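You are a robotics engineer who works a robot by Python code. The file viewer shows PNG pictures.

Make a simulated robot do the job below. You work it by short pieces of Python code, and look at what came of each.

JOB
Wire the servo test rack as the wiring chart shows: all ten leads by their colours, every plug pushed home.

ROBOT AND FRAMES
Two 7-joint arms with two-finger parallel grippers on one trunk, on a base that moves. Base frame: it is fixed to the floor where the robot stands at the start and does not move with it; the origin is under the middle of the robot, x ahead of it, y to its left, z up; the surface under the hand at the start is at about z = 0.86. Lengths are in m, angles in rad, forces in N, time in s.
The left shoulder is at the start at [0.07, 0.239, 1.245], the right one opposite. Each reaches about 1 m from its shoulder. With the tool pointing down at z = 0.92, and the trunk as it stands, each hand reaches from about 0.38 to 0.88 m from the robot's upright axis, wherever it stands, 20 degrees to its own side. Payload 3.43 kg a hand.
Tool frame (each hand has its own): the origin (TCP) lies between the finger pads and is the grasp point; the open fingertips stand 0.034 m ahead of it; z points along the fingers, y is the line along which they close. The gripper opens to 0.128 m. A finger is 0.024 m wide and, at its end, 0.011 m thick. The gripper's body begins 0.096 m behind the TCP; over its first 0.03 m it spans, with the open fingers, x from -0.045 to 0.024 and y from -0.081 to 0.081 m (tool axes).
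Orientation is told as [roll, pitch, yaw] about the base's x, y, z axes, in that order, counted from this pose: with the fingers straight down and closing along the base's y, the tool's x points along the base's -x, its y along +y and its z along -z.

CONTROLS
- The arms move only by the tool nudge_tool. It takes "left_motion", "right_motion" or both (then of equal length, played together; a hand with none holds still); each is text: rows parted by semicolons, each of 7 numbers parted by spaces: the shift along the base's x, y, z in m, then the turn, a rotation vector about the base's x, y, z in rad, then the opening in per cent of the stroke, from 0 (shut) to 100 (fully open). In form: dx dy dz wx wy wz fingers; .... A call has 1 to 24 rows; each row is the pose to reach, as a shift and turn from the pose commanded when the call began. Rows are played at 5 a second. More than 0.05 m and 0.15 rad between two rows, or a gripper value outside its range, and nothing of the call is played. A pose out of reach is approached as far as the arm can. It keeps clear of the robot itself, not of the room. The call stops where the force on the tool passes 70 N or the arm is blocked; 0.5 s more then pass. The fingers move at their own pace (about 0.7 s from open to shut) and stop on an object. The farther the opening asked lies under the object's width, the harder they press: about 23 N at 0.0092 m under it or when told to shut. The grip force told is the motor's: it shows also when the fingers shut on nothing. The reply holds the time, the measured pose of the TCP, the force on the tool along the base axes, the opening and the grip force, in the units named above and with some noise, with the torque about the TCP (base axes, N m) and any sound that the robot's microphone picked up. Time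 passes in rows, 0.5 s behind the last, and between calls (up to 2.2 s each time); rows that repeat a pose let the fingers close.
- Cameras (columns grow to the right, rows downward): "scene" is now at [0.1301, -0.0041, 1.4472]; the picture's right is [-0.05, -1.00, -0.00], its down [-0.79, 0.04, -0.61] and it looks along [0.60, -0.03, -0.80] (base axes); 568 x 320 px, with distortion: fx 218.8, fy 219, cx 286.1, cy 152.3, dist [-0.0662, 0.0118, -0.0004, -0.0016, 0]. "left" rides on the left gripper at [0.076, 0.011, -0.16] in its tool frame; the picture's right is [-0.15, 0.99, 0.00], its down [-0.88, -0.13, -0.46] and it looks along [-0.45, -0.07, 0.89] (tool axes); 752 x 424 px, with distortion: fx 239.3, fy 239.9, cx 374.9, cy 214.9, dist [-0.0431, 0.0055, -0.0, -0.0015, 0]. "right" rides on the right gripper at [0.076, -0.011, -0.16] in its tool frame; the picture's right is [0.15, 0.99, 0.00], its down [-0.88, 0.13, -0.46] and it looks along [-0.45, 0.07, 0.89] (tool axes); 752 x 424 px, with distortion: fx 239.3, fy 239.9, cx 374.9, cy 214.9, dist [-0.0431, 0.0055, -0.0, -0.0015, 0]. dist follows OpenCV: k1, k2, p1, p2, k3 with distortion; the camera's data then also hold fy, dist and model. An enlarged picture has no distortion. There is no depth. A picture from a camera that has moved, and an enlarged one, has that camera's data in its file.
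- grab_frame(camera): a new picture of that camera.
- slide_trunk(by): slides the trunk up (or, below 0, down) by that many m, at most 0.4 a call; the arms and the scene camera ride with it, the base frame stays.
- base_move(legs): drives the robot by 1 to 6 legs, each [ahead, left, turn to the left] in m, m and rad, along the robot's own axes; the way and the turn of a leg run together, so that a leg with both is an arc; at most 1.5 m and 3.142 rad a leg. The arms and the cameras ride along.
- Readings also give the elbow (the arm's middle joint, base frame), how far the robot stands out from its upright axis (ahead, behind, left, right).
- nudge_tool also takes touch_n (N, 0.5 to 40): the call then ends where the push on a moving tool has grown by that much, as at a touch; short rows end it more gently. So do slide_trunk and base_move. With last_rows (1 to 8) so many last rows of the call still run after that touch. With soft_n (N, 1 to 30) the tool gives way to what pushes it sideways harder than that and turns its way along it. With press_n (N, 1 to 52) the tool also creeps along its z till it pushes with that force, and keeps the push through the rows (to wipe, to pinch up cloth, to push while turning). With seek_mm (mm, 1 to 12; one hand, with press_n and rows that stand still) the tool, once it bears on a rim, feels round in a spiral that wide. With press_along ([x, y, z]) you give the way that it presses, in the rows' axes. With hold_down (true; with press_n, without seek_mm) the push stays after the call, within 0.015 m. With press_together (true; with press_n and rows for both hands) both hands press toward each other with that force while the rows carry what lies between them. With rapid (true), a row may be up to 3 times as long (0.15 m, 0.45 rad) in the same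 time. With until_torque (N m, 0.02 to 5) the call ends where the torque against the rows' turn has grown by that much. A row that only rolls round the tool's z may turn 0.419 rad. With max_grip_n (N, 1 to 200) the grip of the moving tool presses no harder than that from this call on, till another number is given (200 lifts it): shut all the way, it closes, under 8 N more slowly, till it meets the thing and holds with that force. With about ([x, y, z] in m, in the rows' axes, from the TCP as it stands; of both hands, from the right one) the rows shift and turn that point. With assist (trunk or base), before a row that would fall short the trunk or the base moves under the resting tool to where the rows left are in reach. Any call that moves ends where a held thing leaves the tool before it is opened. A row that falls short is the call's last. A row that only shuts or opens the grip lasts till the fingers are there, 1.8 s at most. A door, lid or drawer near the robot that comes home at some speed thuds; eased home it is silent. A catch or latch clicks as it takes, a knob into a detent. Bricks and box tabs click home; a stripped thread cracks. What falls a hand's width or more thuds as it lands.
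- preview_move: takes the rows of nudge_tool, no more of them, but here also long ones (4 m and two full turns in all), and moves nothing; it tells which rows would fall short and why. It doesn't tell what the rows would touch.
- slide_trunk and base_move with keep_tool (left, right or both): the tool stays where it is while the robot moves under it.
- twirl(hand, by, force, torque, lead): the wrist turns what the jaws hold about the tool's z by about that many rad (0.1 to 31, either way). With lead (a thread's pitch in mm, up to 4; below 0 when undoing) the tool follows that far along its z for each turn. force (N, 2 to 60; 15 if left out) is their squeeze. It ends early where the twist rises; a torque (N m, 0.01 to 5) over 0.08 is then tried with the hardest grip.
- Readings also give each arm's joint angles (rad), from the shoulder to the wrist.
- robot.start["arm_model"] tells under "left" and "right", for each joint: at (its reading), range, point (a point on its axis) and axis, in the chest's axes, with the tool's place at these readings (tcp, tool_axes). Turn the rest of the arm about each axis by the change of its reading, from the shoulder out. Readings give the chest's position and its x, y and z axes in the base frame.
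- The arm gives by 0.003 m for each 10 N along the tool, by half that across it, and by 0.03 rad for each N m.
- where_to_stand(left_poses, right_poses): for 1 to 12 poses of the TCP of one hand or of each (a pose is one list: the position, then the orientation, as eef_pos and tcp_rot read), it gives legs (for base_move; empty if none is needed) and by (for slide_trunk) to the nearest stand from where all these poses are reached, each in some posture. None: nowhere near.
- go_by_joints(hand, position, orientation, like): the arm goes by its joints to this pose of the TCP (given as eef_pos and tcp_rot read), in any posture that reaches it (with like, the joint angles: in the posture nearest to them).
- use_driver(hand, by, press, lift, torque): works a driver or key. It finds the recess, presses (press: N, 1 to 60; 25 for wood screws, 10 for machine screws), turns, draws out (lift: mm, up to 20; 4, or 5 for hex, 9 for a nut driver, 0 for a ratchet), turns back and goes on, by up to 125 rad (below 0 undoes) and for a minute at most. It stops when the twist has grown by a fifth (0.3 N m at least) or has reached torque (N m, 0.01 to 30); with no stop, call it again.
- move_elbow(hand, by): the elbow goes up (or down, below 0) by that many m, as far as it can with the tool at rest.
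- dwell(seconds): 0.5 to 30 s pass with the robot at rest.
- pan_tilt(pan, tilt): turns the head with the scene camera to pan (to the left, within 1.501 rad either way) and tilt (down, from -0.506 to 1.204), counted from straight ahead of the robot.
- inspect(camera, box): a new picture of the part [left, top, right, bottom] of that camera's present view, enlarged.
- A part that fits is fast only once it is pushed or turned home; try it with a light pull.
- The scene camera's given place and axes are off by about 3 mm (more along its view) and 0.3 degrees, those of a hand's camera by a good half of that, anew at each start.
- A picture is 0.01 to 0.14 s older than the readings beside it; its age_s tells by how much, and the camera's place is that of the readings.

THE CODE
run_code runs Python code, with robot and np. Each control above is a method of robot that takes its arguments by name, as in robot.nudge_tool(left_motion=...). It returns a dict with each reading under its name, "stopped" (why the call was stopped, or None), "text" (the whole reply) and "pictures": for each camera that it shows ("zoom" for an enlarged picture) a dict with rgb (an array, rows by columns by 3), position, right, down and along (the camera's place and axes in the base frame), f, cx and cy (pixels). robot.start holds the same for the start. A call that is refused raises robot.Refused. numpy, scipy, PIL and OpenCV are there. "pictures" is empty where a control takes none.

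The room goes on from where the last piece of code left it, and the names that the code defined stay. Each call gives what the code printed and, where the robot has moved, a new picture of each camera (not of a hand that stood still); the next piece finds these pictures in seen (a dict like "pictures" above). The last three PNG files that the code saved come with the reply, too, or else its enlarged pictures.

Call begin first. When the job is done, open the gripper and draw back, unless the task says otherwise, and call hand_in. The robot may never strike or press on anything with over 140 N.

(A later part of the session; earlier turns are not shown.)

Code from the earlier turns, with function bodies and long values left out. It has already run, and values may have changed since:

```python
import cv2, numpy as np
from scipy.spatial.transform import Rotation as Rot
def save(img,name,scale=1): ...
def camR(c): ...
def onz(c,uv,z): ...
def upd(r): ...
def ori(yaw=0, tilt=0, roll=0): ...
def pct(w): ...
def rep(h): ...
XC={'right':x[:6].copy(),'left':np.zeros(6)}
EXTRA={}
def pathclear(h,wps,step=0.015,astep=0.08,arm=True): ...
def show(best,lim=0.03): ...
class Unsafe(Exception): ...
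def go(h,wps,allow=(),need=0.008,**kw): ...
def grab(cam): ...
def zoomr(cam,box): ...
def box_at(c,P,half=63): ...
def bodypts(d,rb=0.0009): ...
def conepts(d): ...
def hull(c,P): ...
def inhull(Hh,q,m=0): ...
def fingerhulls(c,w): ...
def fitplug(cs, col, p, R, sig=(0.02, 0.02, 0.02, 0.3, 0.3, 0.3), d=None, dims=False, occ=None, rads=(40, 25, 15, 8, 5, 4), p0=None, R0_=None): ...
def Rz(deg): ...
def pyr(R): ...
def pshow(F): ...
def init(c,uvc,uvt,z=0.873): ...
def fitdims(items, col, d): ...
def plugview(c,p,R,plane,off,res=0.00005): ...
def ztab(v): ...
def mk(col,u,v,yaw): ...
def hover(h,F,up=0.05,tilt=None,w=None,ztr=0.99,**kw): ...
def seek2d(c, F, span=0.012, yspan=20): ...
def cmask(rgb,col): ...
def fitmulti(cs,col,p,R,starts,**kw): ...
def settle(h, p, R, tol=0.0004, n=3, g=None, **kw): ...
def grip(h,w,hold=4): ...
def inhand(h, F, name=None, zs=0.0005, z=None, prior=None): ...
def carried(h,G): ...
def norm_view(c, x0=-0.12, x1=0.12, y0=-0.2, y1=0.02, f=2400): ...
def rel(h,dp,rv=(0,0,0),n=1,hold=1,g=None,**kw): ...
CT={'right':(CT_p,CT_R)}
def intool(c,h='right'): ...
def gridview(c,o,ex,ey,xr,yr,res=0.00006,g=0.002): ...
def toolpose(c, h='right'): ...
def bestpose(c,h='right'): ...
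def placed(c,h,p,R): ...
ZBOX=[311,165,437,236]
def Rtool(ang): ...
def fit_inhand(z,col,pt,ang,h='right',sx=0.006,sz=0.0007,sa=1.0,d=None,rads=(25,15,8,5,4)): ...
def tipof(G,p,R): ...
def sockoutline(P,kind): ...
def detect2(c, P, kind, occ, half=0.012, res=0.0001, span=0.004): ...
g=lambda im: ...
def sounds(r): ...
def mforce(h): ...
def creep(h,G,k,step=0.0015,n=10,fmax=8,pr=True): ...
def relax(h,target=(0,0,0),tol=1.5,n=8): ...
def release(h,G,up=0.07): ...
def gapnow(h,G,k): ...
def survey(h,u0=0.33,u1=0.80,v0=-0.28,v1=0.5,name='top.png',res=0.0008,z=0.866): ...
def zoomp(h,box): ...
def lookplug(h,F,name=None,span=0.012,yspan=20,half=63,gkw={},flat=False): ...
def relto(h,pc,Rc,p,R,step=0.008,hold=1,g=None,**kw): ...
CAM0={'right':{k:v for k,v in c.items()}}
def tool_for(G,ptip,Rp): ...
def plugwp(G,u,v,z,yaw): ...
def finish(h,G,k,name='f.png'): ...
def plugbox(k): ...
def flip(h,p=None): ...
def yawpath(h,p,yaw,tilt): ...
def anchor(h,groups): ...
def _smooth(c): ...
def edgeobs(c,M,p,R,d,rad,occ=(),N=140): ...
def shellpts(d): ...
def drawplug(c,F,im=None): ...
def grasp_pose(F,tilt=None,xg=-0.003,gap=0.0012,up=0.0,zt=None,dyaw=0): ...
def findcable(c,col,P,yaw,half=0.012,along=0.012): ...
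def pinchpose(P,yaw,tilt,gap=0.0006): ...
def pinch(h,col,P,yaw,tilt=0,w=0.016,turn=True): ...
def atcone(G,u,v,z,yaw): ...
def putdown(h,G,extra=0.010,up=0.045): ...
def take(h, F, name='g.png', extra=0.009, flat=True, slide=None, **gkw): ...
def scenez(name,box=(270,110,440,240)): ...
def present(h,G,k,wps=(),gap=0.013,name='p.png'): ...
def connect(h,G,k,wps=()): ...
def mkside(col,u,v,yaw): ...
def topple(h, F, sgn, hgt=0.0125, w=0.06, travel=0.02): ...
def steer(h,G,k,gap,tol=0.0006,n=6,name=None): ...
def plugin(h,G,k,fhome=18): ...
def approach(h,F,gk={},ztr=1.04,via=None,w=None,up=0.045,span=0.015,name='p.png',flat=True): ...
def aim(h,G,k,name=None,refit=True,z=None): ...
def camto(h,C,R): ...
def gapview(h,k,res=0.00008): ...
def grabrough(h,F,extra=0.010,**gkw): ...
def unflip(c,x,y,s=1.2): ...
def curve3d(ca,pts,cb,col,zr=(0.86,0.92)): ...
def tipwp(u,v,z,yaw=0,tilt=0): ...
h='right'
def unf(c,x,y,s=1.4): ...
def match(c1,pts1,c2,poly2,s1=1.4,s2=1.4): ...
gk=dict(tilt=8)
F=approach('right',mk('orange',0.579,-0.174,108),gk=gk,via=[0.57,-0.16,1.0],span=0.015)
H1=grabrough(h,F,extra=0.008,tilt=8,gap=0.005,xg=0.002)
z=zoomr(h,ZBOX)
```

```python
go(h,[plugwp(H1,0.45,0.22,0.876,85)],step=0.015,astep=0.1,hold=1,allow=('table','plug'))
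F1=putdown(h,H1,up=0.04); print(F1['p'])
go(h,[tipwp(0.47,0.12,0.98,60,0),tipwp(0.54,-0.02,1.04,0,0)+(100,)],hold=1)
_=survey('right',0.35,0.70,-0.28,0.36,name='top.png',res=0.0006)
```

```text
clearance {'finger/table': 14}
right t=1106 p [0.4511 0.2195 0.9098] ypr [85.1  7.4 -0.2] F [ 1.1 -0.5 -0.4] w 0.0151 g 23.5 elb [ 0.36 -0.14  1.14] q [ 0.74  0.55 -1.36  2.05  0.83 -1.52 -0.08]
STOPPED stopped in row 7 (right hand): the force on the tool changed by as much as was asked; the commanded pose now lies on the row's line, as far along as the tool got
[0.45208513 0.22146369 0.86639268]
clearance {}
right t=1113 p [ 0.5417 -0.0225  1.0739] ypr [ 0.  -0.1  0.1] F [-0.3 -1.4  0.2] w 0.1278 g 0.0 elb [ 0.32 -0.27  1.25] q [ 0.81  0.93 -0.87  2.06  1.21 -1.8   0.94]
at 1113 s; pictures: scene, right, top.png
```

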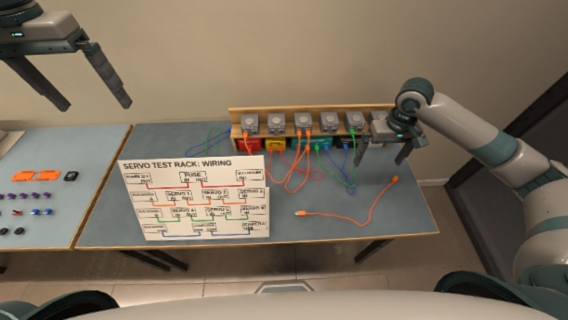

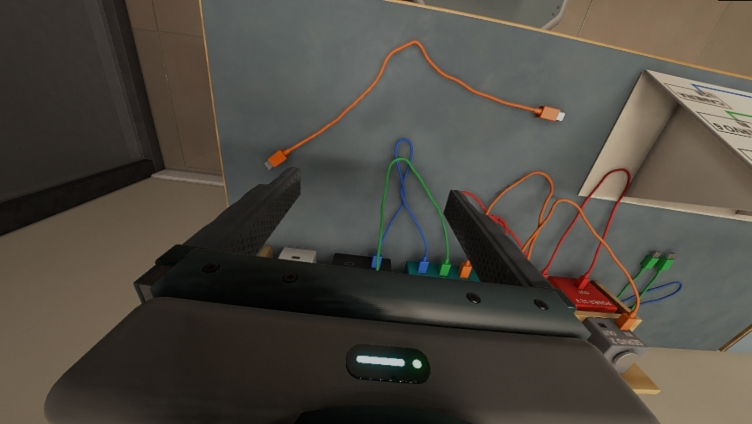

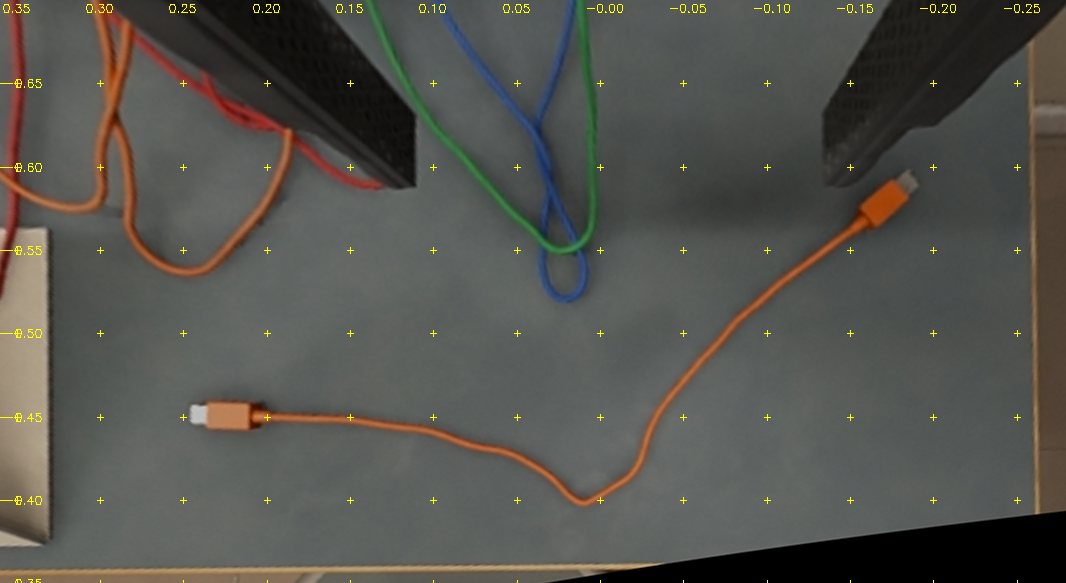

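```python
gk=dict(tilt=11)
F=approach('right',mk('orange',0.579,-0.170,-50),gk=gk,via=[0.56,-0.14,1.0],span=0.015)
H=take('right',F,**gk); print(H['ok'])
```

```text
clearance {}
right t=1117 p [ 0.5714 -0.1629  0.9471] ypr [-50.1  11.2  -0.1] F [-0.1 -0.3  0.6] w 0.0276 g 0.0 elb [ 0.25 -0.3   1.22] q [ 0.53  1.02 -0.81  1.81  0.87 -1.48  1.51]
orange p [ 0.5771 -0.1686  0.8683] yaw/up/roll [-49.2  -0.   -0.3] n 127 inl 124 rms 0.40
clearance {'finger/table': 3}
orange p [ 0.5756 -0.168   0.8684] yaw/up/roll [-48.9  -0.   -0. ] n 127 inl 117 rms 0.51
F at table [-0.2  0.2  0.5] width 0.015 grip 22.6 tip off aim mm [-1.2 -0.5  1. ]
in hand mm [-3.7  0.  33.6] ang 11.1 shift [ 0.1 -0.1] nf/nr 52 25 rms 0.59
True
at 1120 s; pictures: scene, right, p.png, g.png
```

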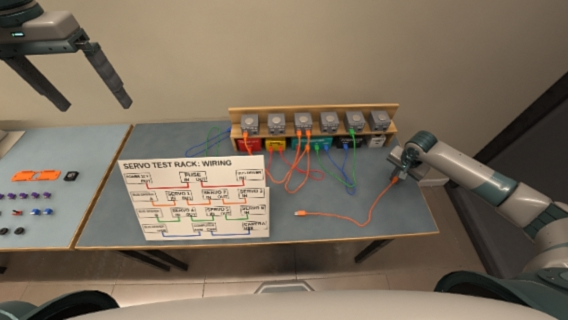

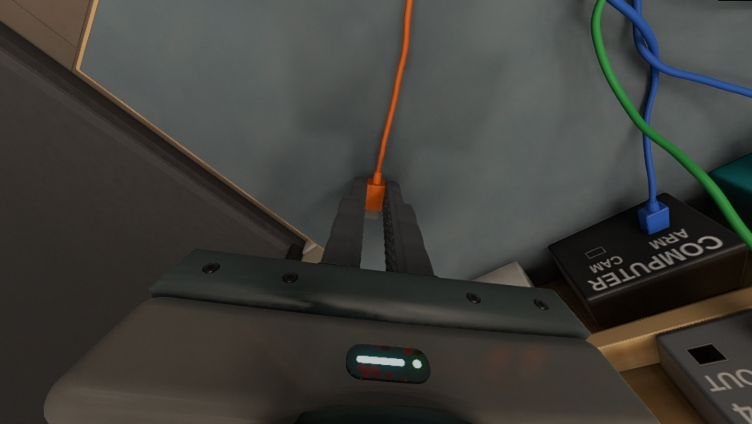

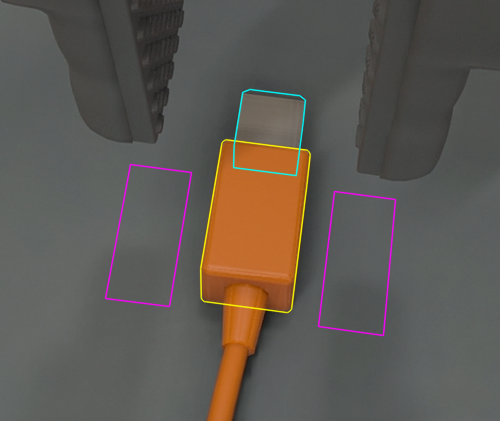

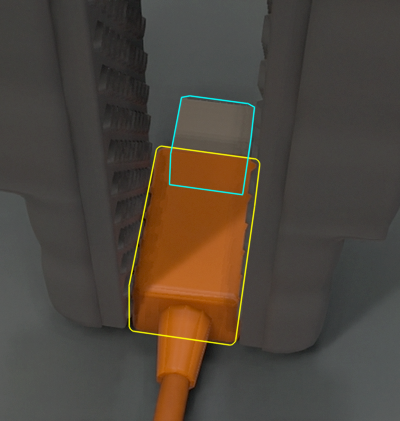

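```python
go(h,[plugwp(H,0.57,-0.15,0.92,-40),plugwp(H,0.55,-0.05,1.0,0)],step=0.02,astep=0.1,hold=0,allow=('table','plug'))
upd(robot.move_elbow(hand='right',by=0.1)); rep(h)
go(h,[plugwp(H,0.56,0.10,1.04,35),plugwp(H,0.62,0.22,1.04,30)],step=0.02,astep=0.1,hold=1,allow=('table','plug'))
scenez('s.png',(250,130,420,240))
```

```text
clearance {'finger/table': 17}
right t=1123 p [ 0.5404 -0.0488  1.0323] ypr [-0.2 11.1 -0.2] F [-0.3  0.1 -1. ] w 0.015 g 22.8 elb [ 0.27 -0.3   1.25] q [ 0.67  1.04 -0.91  2.14  0.98 -1.55  0.94]
right t=1125 p [ 0.5406 -0.0486  1.0321] ypr [-0.2 11.1 -0.2] F [ 0.4 -0.4  1.1] w 0.015 g 22.8 elb [ 0.31 -0.31  1.35] q [ 1.23  1.13 -1.62  2.14  1.06 -1.26  1.12]
clearance {}
right t=1129 p [0.6109 0.217  1.0715] ypr [30.3 11.  -0.1] F [-0.5  0.8 -0.7] w 0.015 g 22.8 elb [ 0.48 -0.13  1.34] q [ 1.36  0.53 -1.61  1.91  1.2  -1.37  0.9 ]
at 1129 s; pictures: scene, right, s.png
```

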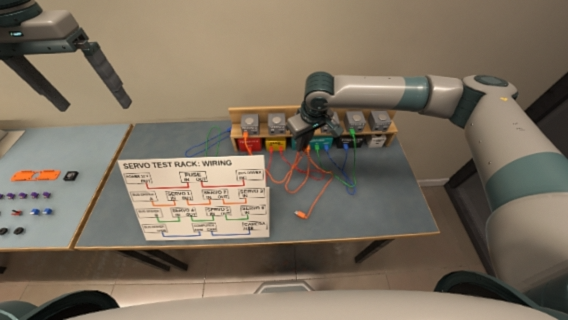

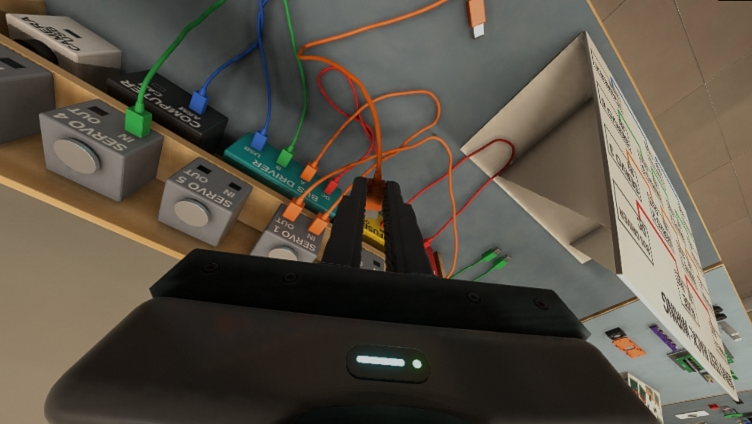

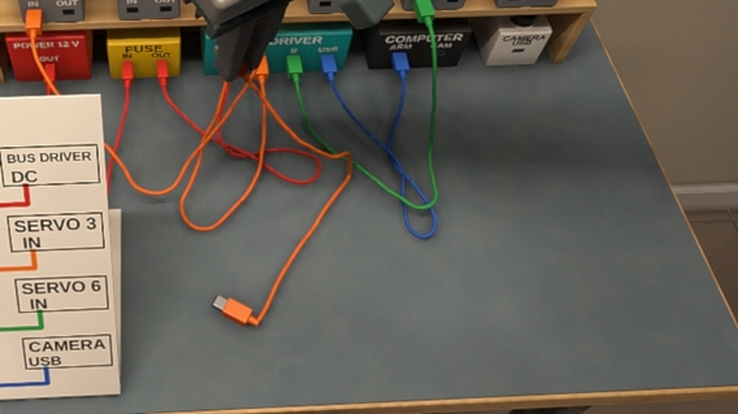

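```python
connect('right',H,'3i',[(0.67,0.30,1.02,15)])
```

```text
clearance {}
right t=1132 p [0.6981 0.3193 1.0129] ypr [-0.3 11.2 -0. ] F [ 0.7 -0.2  0.2] w 0.015 g 23.3 elb [0.51 0.01 1.3 ] q [ 1.29  0.18 -1.6   1.4   1.12 -1.38  1.29]
in hand mm [-3.8  0.  33.6] ang 11.1 shift [ 0. -0.] nf/nr 47 27 rms 0.69
3i gap 10.9  dv 1.1  dz -0.6 mm score 0.71 sock-model [ 0.5 -0.9] plug ypr [-0.3  0.2  0.1] F [ 0.7 -0.2  0.2]
3i gap 5.8  dv 0.4  dz -0.5 mm score 0.44 sock-model [ 0.3 -1.1] plug ypr [-0.2  0.1  0. ] F [ 0.5  0.1 -0.2]
gap:F  4.7:0,-0,0 | 1.6:0,-0,-0 | 1.0:-2,0,1 | -0.1:-7,0,3 | -3.3:-4,0,4 | -4.1:-6,-0,5 | -5.2:-9,0,4
gap:F  -6.0:-10,0,4 | -9.1:-9,1,3 | -12.0:-11,-1,4 | -12.2:-11,-0,3 | -12.2:-17,0,3 | -12.3:-21,1,6
gap:F  -12.1:4,-1,0
gap:F  -12.0:1,-3,0 | -12.0:-7,-4,2 | -12.1:-11,-6,3 | -11.3:-17,-7,5
relaxed [-1.2  0.4 -0.2]
right t=1160 p [0.7072 0.3214 1.0875] ypr [-0.2 11.2  0.1] F [-0.8 -0.7  0.2] w 0.0229 g 0.0 elb [0.52 0.01 1.34] q [ 1.37  0.19 -1.54  1.44  1.19 -1.48  1.27]
orange p [0.7317 0.3197 0.9819] yaw/up/roll [ 0.   0.5 -2.1] n 105 inl 102 rms 0.48
at 1160 s; pictures: scene, right, p.png, f.png
```

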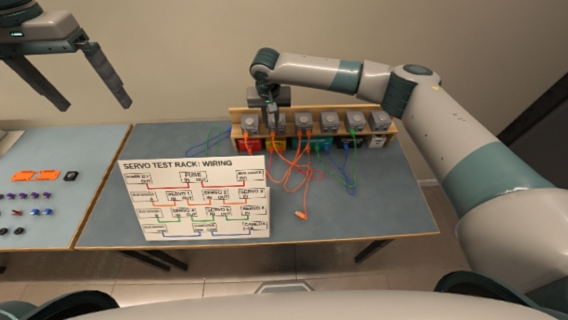

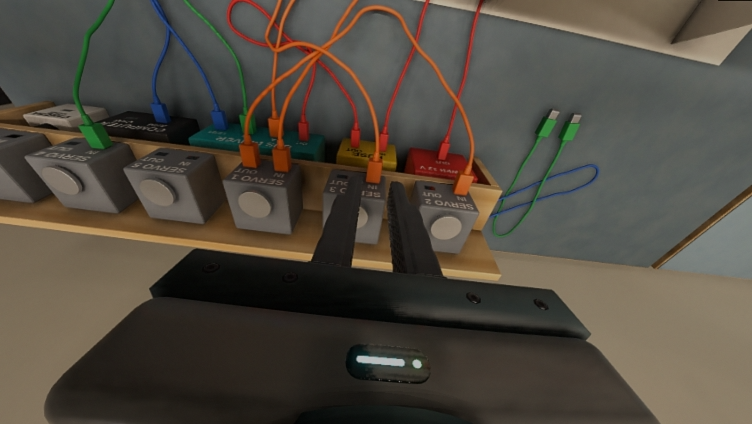

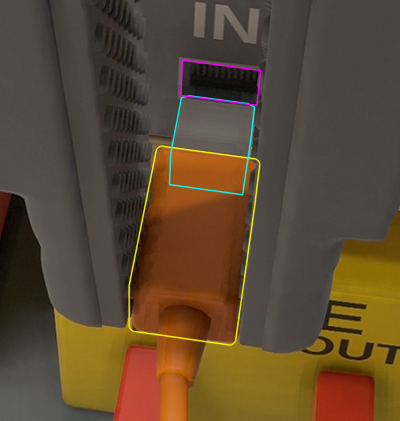

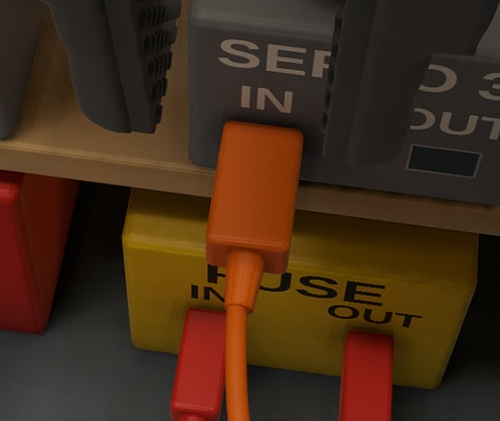

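```python
z=zoomp(h,[470,95,630,250]); save(z['rgb'][::-1,::-1],'a.png',1.5); zL=z
go(h,[([0.66,0.24,1.12],ori(10,5)),([0.55,0.15,1.08],ori(30,5))],hold=0)
s=grab('scene'); scenez('s.png',(270,170,350,235))
P=onz(s,[301.5,215.5],0.867); print(P)
```

```text
clearance {}
right t=1162 p [0.5465 0.147  1.0794] ypr [30.1  5.3  0.1] F [-0.2 -0.6 -0.2] w 0.0229 g 0.0 elb [ 0.45 -0.19  1.34] q [ 1.33  0.7  -1.58  2.11  1.26 -1.47  0.91]
[0.44918094 0.22364488 0.867     ]
at 1162 s; pictures: scene, right, a.png, s.png
```

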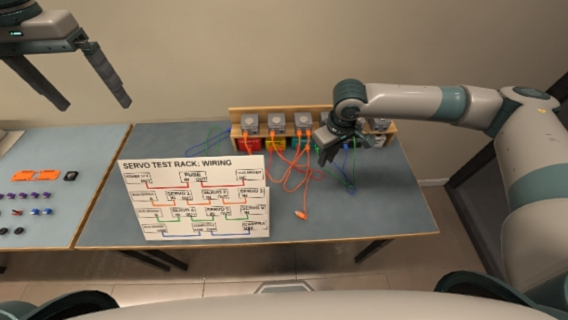

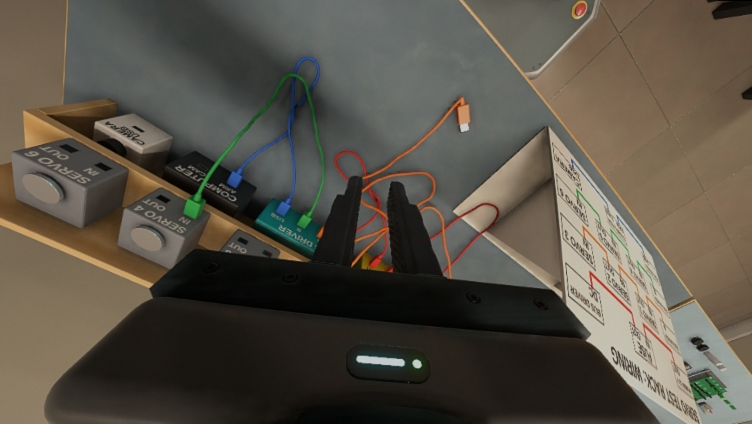

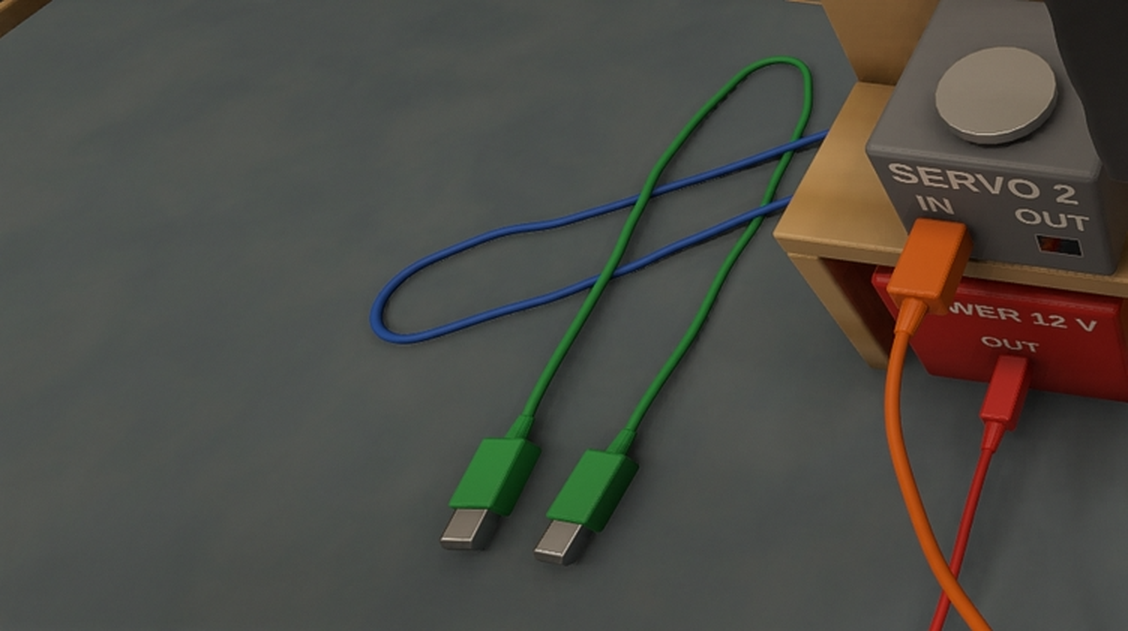

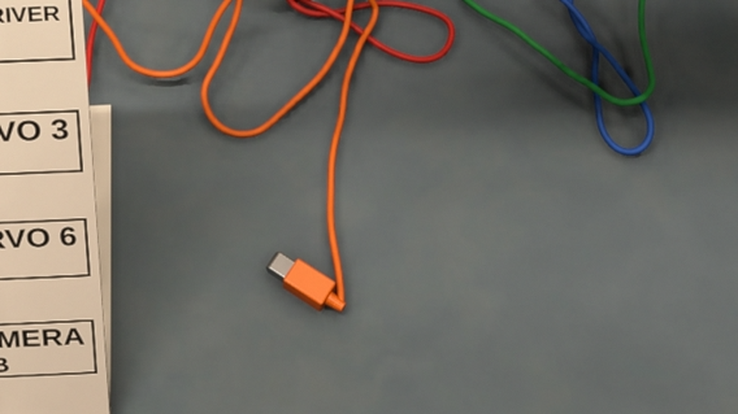

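```python
gk=dict(tilt=9)
F=approach('right',mk('orange',0.447,0.224,52),gk=gk,via=[0.45,0.20,1.0],span=0.015)
```

```text
clearance {}
right t=1164 p [0.4439 0.2201 0.9377] ypr [52.   8.7 -0.2] F [-0.1  0.4 -0.2] w 0.0283 g 0.1 elb [ 0.44 -0.14  1.23] q [ 1.08  0.55 -1.79  2.17  0.84 -1.34  0.83]
orange p [0.4455 0.2253 0.8665] yaw/up/roll [52.6  0.  -0.4] n 118 inl 114 rms 0.57
at 1164 s; pictures: scene, right, p.png
```

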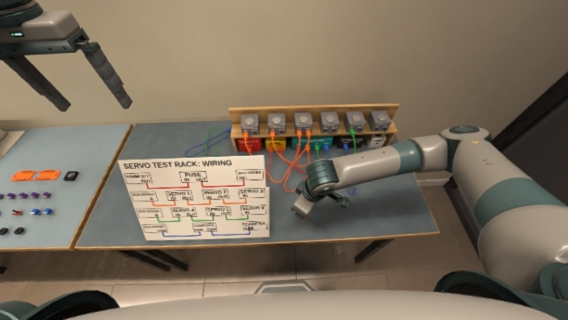

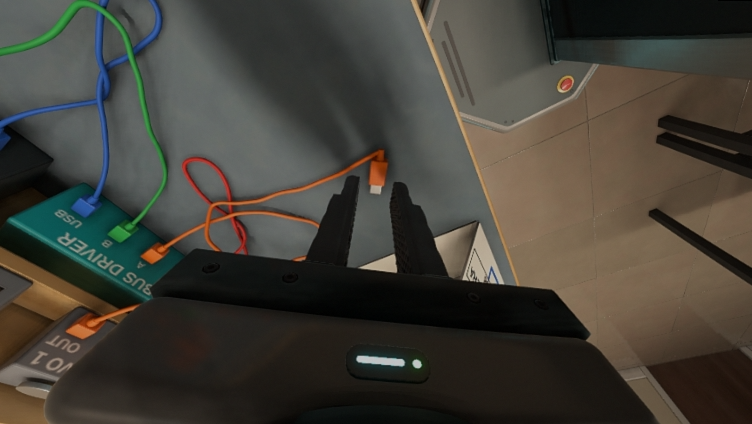

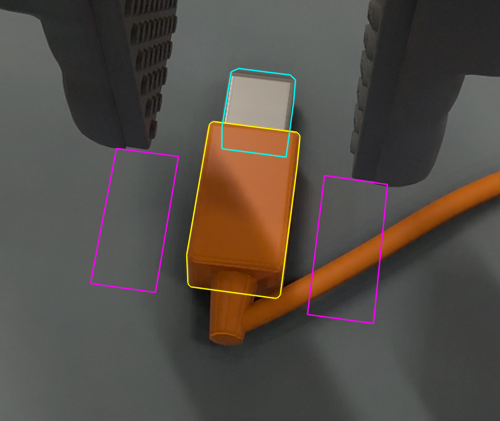

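```python
H=take('right',F,slide=(0.017,0),extra=0.008,xg=-0.002,**gk); print(H['ok'])
```

```text
clearance {'finger/table': 1}
orange p [0.4448 0.2252 0.8666] yaw/up/roll [52.4  0.  -0.4] n 119 inl 104 rms 0.69
F at table [ 0.7  0.4 -1.4] width 0.015 grip 23.0 tip off aim mm [ 0.1 -2.3 -0.3]
in hand mm [-4.4  0.  31.6] ang 8.9 shift [0. 0.] nf/nr 0 0 rms 9.00
False
at 1169 s; pictures: scene, right, g.png
```

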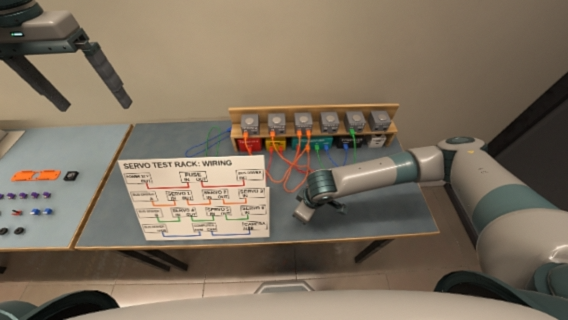

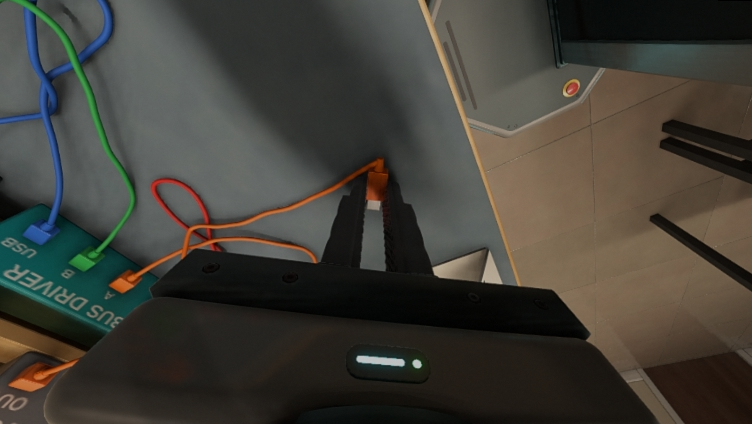

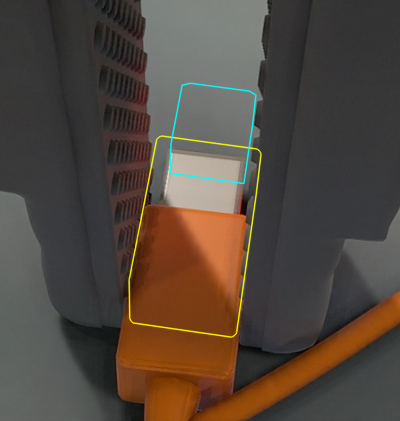

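```python
H['pt']=H['pt']+H['Rt'][:,0]*(-0.0095)
go(h,[plugwp(H,0.44,0.215,0.878,52),plugwp(H,0.435,0.215,0.876,125)],step=0.015,astep=0.12,hold=1,allow=('table','plug'))
F1=putdown(h,H,up=0.045)
F=lookplug(h,F1,'p.png',flat=True,span=0.015,gkw=gk)
```

```text
clearance {'finger/table': 11}
right t=1173 p [0.4363 0.2153 0.9066] ypr [125.    8.7  -0.2] F [-0.1  0.7  0. ] w 0.0149 g 22.3 elb [ 0.48 -0.11  1.3 ] q [ 1.29  0.48 -2.08  2.02  1.09 -1.   -0.47]
orange p [0.4361 0.2133 0.8665] yaw/up/roll [122.   -0.   -0.3] n 127 inl 127 rms 0.41
at 1177 s; pictures: scene, right, p.png
```

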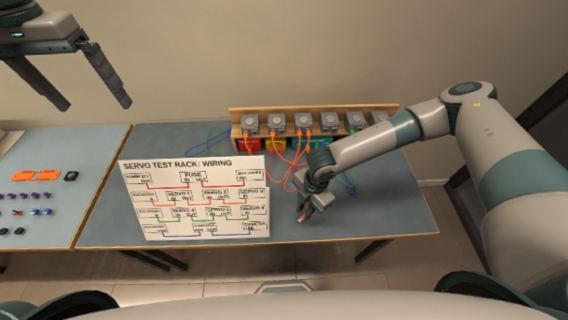

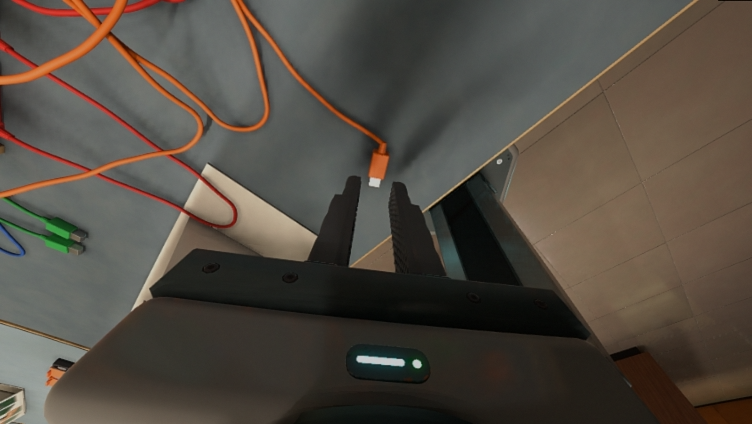

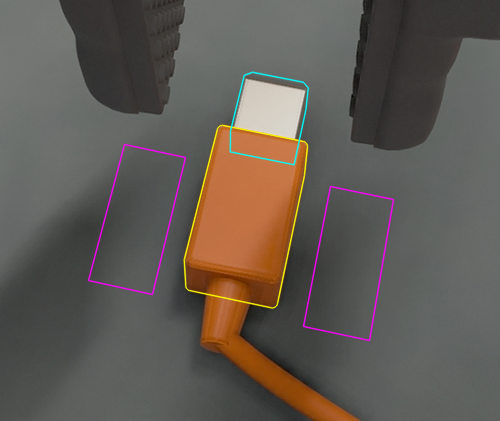

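```python
H=take('right',F,**gk); print(H['ok'])
if H['ok']:
    go(h,[plugwp(H,0.45,0.20,0.93,122),plugwp(H,0.52,0.19,1.03,110),plugwp(H,0.60,0.24,1.07,70),plugwp(H,0.66,0.34,1.05,45),plugwp(H,0.68,0.38,1.02,10)],step=0.02,astep=0.1,hold=1,allow=('table','plug'))
    c=grab(h); save(c['rgb'][::-1,::-1],'a.png',1.5)
```

```text
clearance {'finger/table': 1}
orange p [0.4361 0.2135 0.8666] yaw/up/roll [121.6  -0.   -0.4] n 127 inl 127 rms 0.49
F at table [ 0.2 -0.2 -0.5] width 0.0147 grip 23.6 tip off aim mm [ 0.2 -0.2  1.2]
in hand mm [-4.2  0.  32.9] ang 9.0 shift [0.7 0.1] nf/nr 53 25 rms 0.49
True
clearance {'finger/table': 15}
right t=1189 p [0.67   0.378  1.0516] ypr [10.4  9.3 -0.7] F [-0.1  0.5  0.3] w 0.0147 g 23.2 elb [0.53 0.06 1.39] q [ 1.51  0.06 -1.86  1.4   1.39 -1.23  1.24]
at 1189 s; pictures: scene, right, g.png, a.png
```

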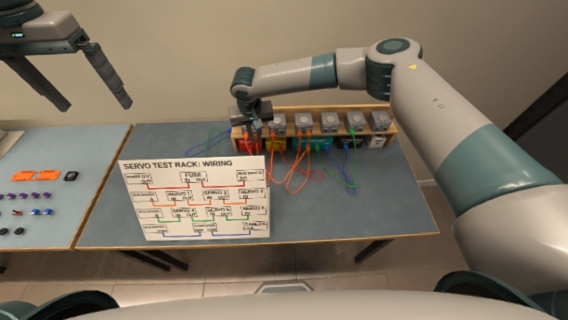

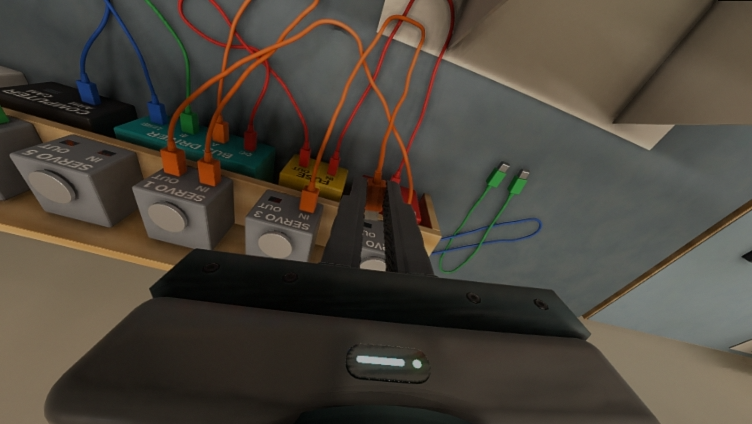

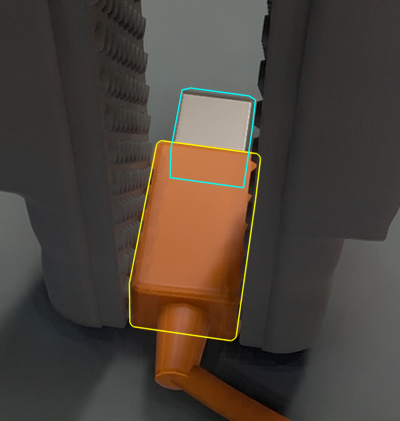

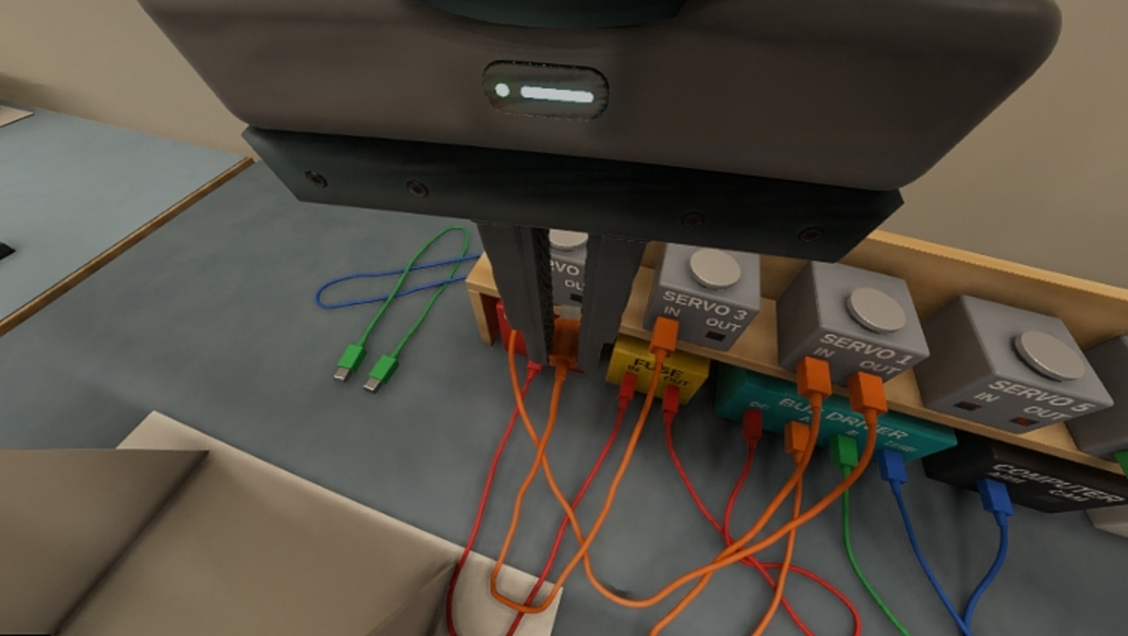

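```python
connect('right',H,'2o',[])
```

```text
clearance {'finger/plug2i': 9}
right t=1190 p [0.6987 0.3903 1.012 ] ypr [-0.2  9.1  0.2] F [0.6 0.5 0.4] w 0.0147 g 23.1 elb [0.52 0.1  1.35] q [ 1.44 -0.01 -1.87  1.2   1.39 -1.19  1.31]
in hand mm [-4.2  0.  32.9] ang 9.0 shift [-0.1  0. ] nf/nr 49 26 rms 0.61
2o gap 11.1  dv -0.7  dz 0.5 mm score 0.61 sock-model [-0.2 -1.8] plug ypr [-0.1 -0.1  0.2] F [0.6 0.5 0.4]
2o gap 5.8  dv -1.1  dz 0.0 mm score 0.56 sock-model [-1.1  0.6] plug ypr [-0.2  0.   0.2] F [ 0.   0.9 -0.4]
2o gap 6.0  dv -0.6  dz -0.8 mm score 0.40 sock-model [-1.4 -0.6] plug ypr [-0.3 -0.1  0.2] F [ 0.1  0.6 -0.6]
2o gap 7.5  dv 0.6  dz -2.5 mm score 0.45 sock-model [-0.5 -1. ] plug ypr [-0.2  0.   0.2] F [ 0.3  0.1 -0.2]
2o gap 6.1  dv 1.0  dz -0.2 mm score 0.70 sock-model [-1.7 -0.9] plug ypr [-0.2 -0.   0.1] F [-0.7  0.4 -0.1]
2o gap 6.5  dv 0.8  dz -0.5 mm score 0.71 sock-model [-0.3  0.1] plug ypr [-0.2 -0.   0.2] F [-0.1  0.7 -0.2]
2o gap 6.8  dv -1.1  dz -1.0 mm score 0.58 sock-model [ 0.1 -0.4] plug ypr [-0.2 -0.   0.2] F [ 0.7 -0.3  0.2]
NOT DONE 2o
at 1194 s; pictures: scene, right, p.png
```

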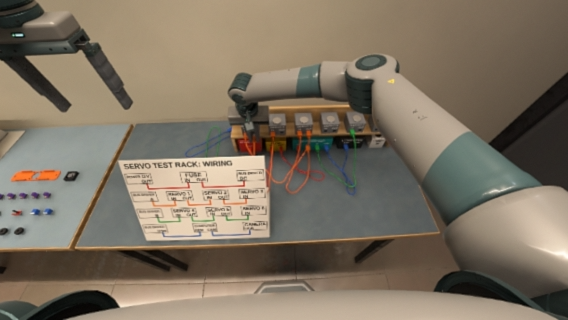

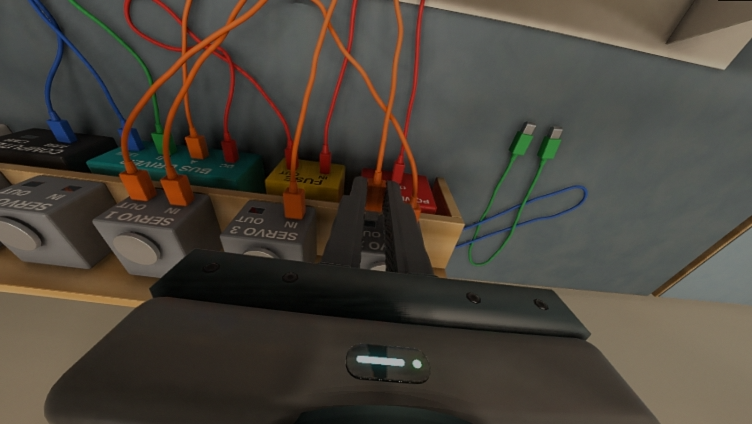

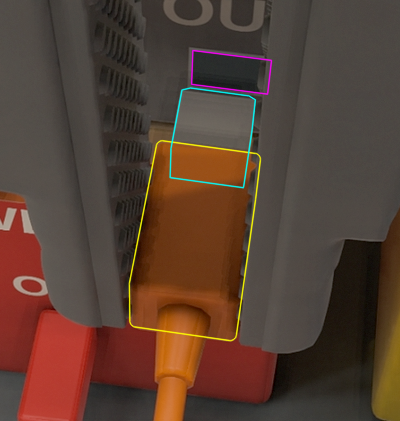

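```python
def retry(h,H,k,n=3):
    for i in range(n):
        e,s=steer(h,H,k,0.0055,name='p.png',n=4)
        if s>=0.3 and np.abs(e[1:]).max()<0.0009:
            if plugin(h,H,k): finish(h,H,k); return True
            break
    print('NOT DONE',k); return False
retry('right',H,'2o')
```

```text
2o gap 6.8  dv -1.1  dz -1.0 mm score 0.58 sock-model [ 0.1 -0.4] plug ypr [-0.2 -0.   0.2] F [ 0.7 -0.3  0.2]
2o gap 7.8  dv -0.5  dz -2.5 mm score 0.55 sock-model [-0.1 -3. ] plug ypr [-0.2 -0.   0.2] F [-0.2  0.6 -0.2]
2o gap 3.7  dv -0.3  dz 1.0 mm score 0.40 sock-model [-1.2 -0.2] plug ypr [-0.2 -0.   0.2] F [-0.8  0.  -0.2]
2o gap 4.6  dv 0.3  dz 0.2 mm score 0.43 sock-model [-0.7  0.1] plug ypr [-0.2  0.   0.2] F [-0.5 -0.2 -0.6]
gap:F  2.3:0,0,1 | 0.3:-0,-0,0 | -1.5:-1,1,-0 | -2.4:-1,0,0 | -4.0:-4,1,1 | -5.9:-3,0,3 | -7.2:-7,1,3 | -8.0:-8,0,3
gap:F  -10.9:-7,-0,2 | -11.9:-8,2,1 | -12.7:-11,1,3 | -12.8:-15,-0,3 | -12.9:-21,-3,5
gap:F  -12.7:2,-1,1 | -12.8:4,2,-0
gap:F  -12.7:-1,0,-1 | -12.8:-5,-2,-1 | -12.8:-9,-2,1 | -12.9:-16,-4,2
relaxed [1.8 1.9 0.2]
right t=1222 p [0.7112 0.3891 1.0827] ypr [-0.2  9.   0.2] F [0.3 0.6 0.7] w 0.0226 g 0.0 elb [0.53 0.09 1.4 ] q [ 1.53  0.   -1.81  1.22  1.46 -1.28  1.27]
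orange p [0.731  0.3887 0.9821] yaw/up/roll [ 0.   0.2 -1.7] n 109 inl 109 rms 0.41
at 1222 s; pictures: scene, right, p.png, f.png
```

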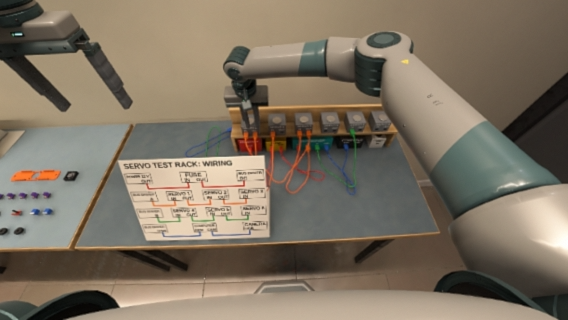

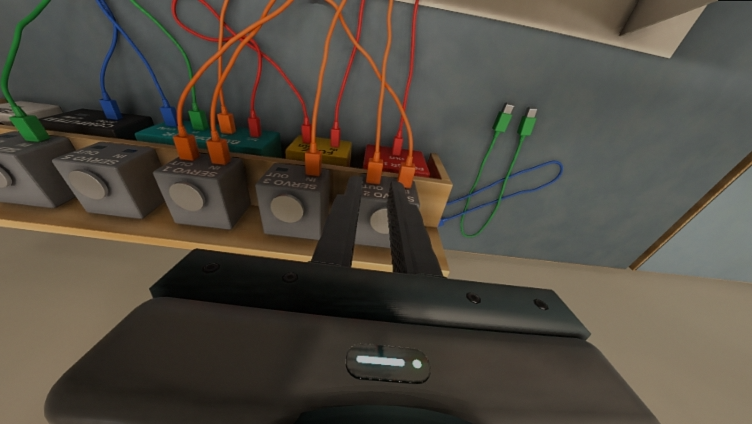

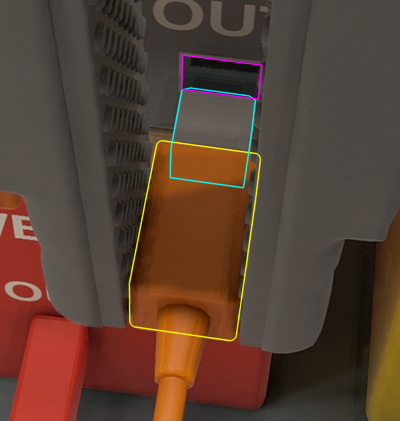

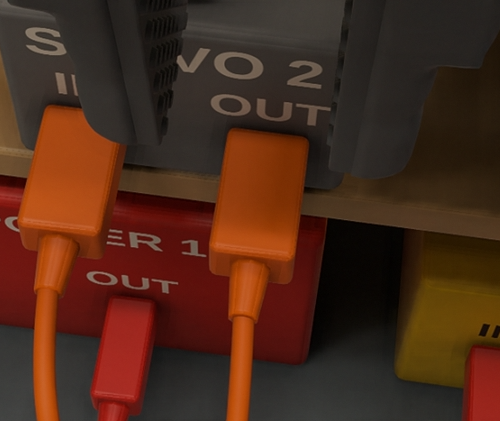

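```python
go('right',[([0.69,0.36,1.15],ori(0,5)),([0.60,0.10,1.20],ori(0,0),100),([0.55,-0.12,1.20],ori(0,0))],hold=0)
h='left'
print(CT['right'], XC)
ps=[];Rs=[]
for i in range(6):
    c=grab('left'); p,R=c['tcp']; ps.append(R.T@(c['position']-p)); Rs.append(R.T@camR(c).T)
CT['left']=(np.mean(ps,0),Rot.from_matrix(Rs).mean().as_matrix()); CAM0['left']=c; print(CT['left'],np.std(ps,0))
go('left',[([0.66,0.66,1.30],ori(0,0)),([0.76,0.62,1.18],ori(0,-5))],hold=1)
_=survey('left',0.58,0.97,0.42,0.85,name='top.png',res=0.0004)
```

```text
clearance {}
right t=1226 p [ 0.551  -0.1241  1.2   ] ypr [ 0.3 -0.2 -0.1] F [ 1.4  0.4 -0.6] w 0.1282 g 0.0 elb [ 0.28 -0.34  1.45] q [ 1.76  1.21 -1.77  1.98  1.62 -1.53  0.77]
(array([ 0.07445304, -0.00997953, -0.16116309]), array([[ 0.14581438, -0.88215164, -0.44782435],
       [ 0.98928286,  0.13348849,  0.05916289],
       [ 0.00758875, -0.45165175,  0.89216204]])) {'right': array([ 0.00198789,  0.00232589, -0.00104611, -0.00475697,  0.00712093,  0.0035679 ]), 'left': array([0., 0., 0., 0., 0., 0.])}
(array([ 0.07410483,  0.00911419, -0.15954158]), array([[-0.14539336, -0.88024888, -0.45168869],
       [ 0.98937198, -0.13026358, -0.06461032],
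       [-0.00196542, -0.45628205,  0.88983304]])) [0. 0. 0.]
clearance {}
left t=1229 p [0.7638 0.6172 1.179 ] ypr [ 0.1 -5.  -0.1] F [ 0.1 -1.1  0.1] w 0.1282 g 0.1 elb [0.47 0.75 1.42] q [ 1.6   0.6  -1.64  1.1   1.66 -1.61  0.5 ]
at 1229 s; pictures: scene, right, left, top.png
```

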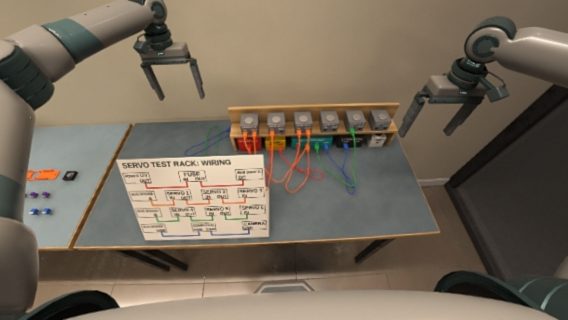

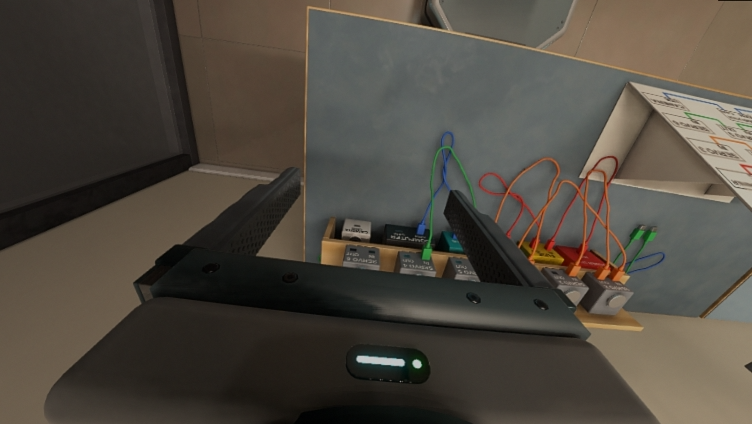

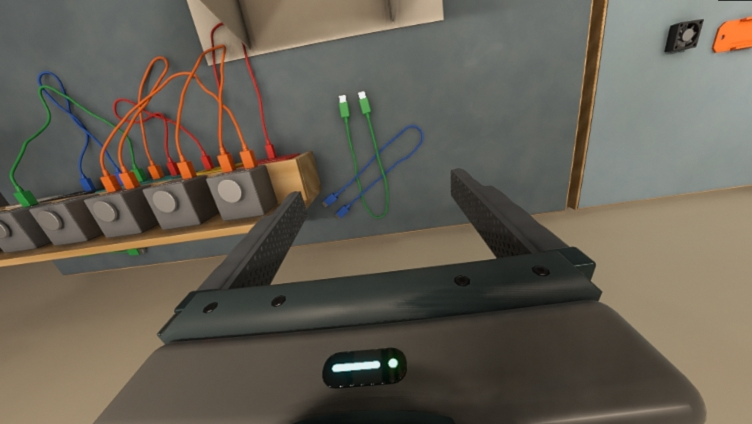

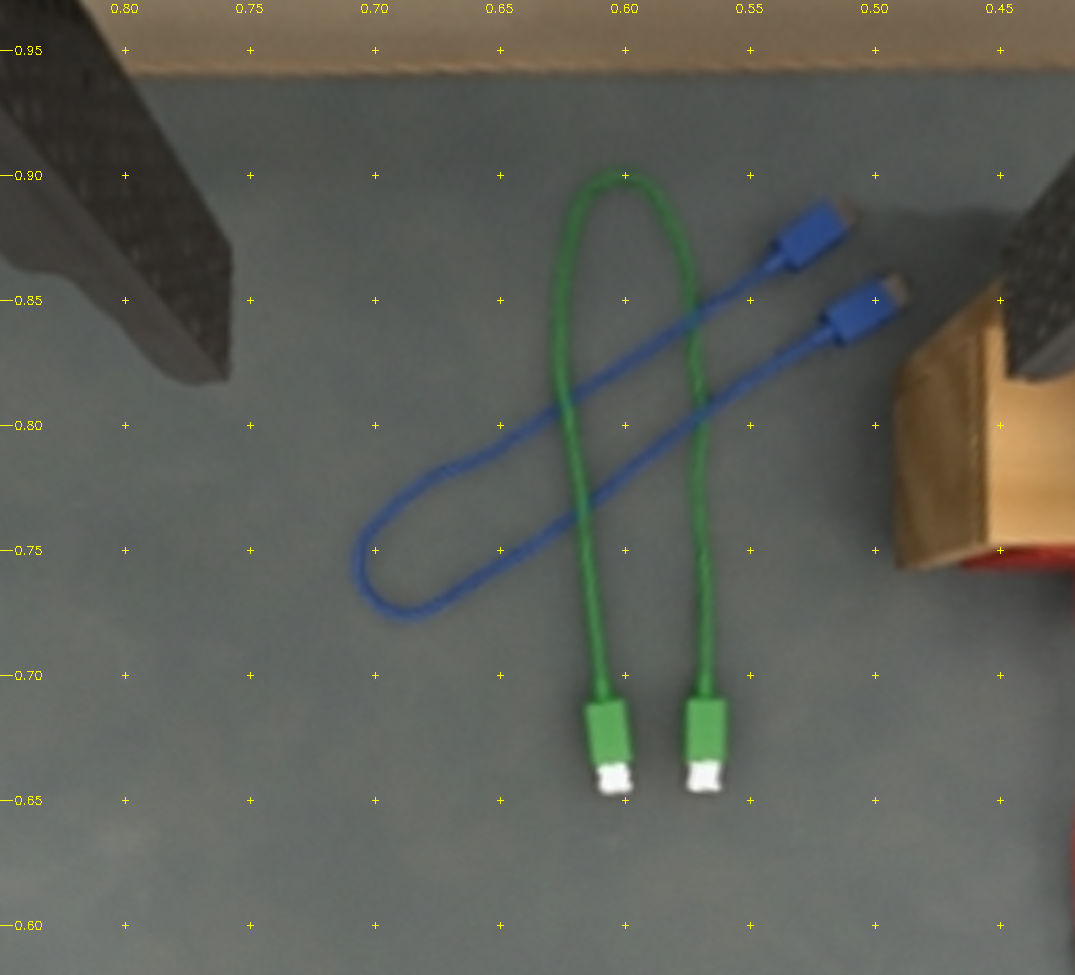

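```python
EXTRA['wallL']=([0.94,0.4,0.8],[1.1,1.5,2.0])
h='left'
Ft=mk('green',0.677,0.607,185); Ff=dict(Ft,R=Rz(5))
p,R=grasp_pose(Ff,tilt=0,xg=0,up=0.05)
go(h,[([0.72,0.61,1.05],ori(3,0),pct(0.028)),(p,R)],hold=1,allow=('table',),step=0.02)
F=lookplug(h,Ft,'p.png',flat=True,span=0.015,gkw=dict(tilt=0,xg=0))
```

```text
clearance {}
left t=1232 p [0.6755 0.6078 0.9437] ypr [4.9 0.1 0.6] F [0.6 0.1 0.2] w 0.0282 g 0.0 elb [0.42 0.79 1.31] q [ 1.27  0.72 -1.72  1.43  1.38 -1.2   0.84]
green p [0.68   0.6073 0.8646] yaw/up/roll [-172.2    0.    -0.4] n 106 inl 106 rms 0.59
at 1233 s; pictures: scene, left, p.png
```

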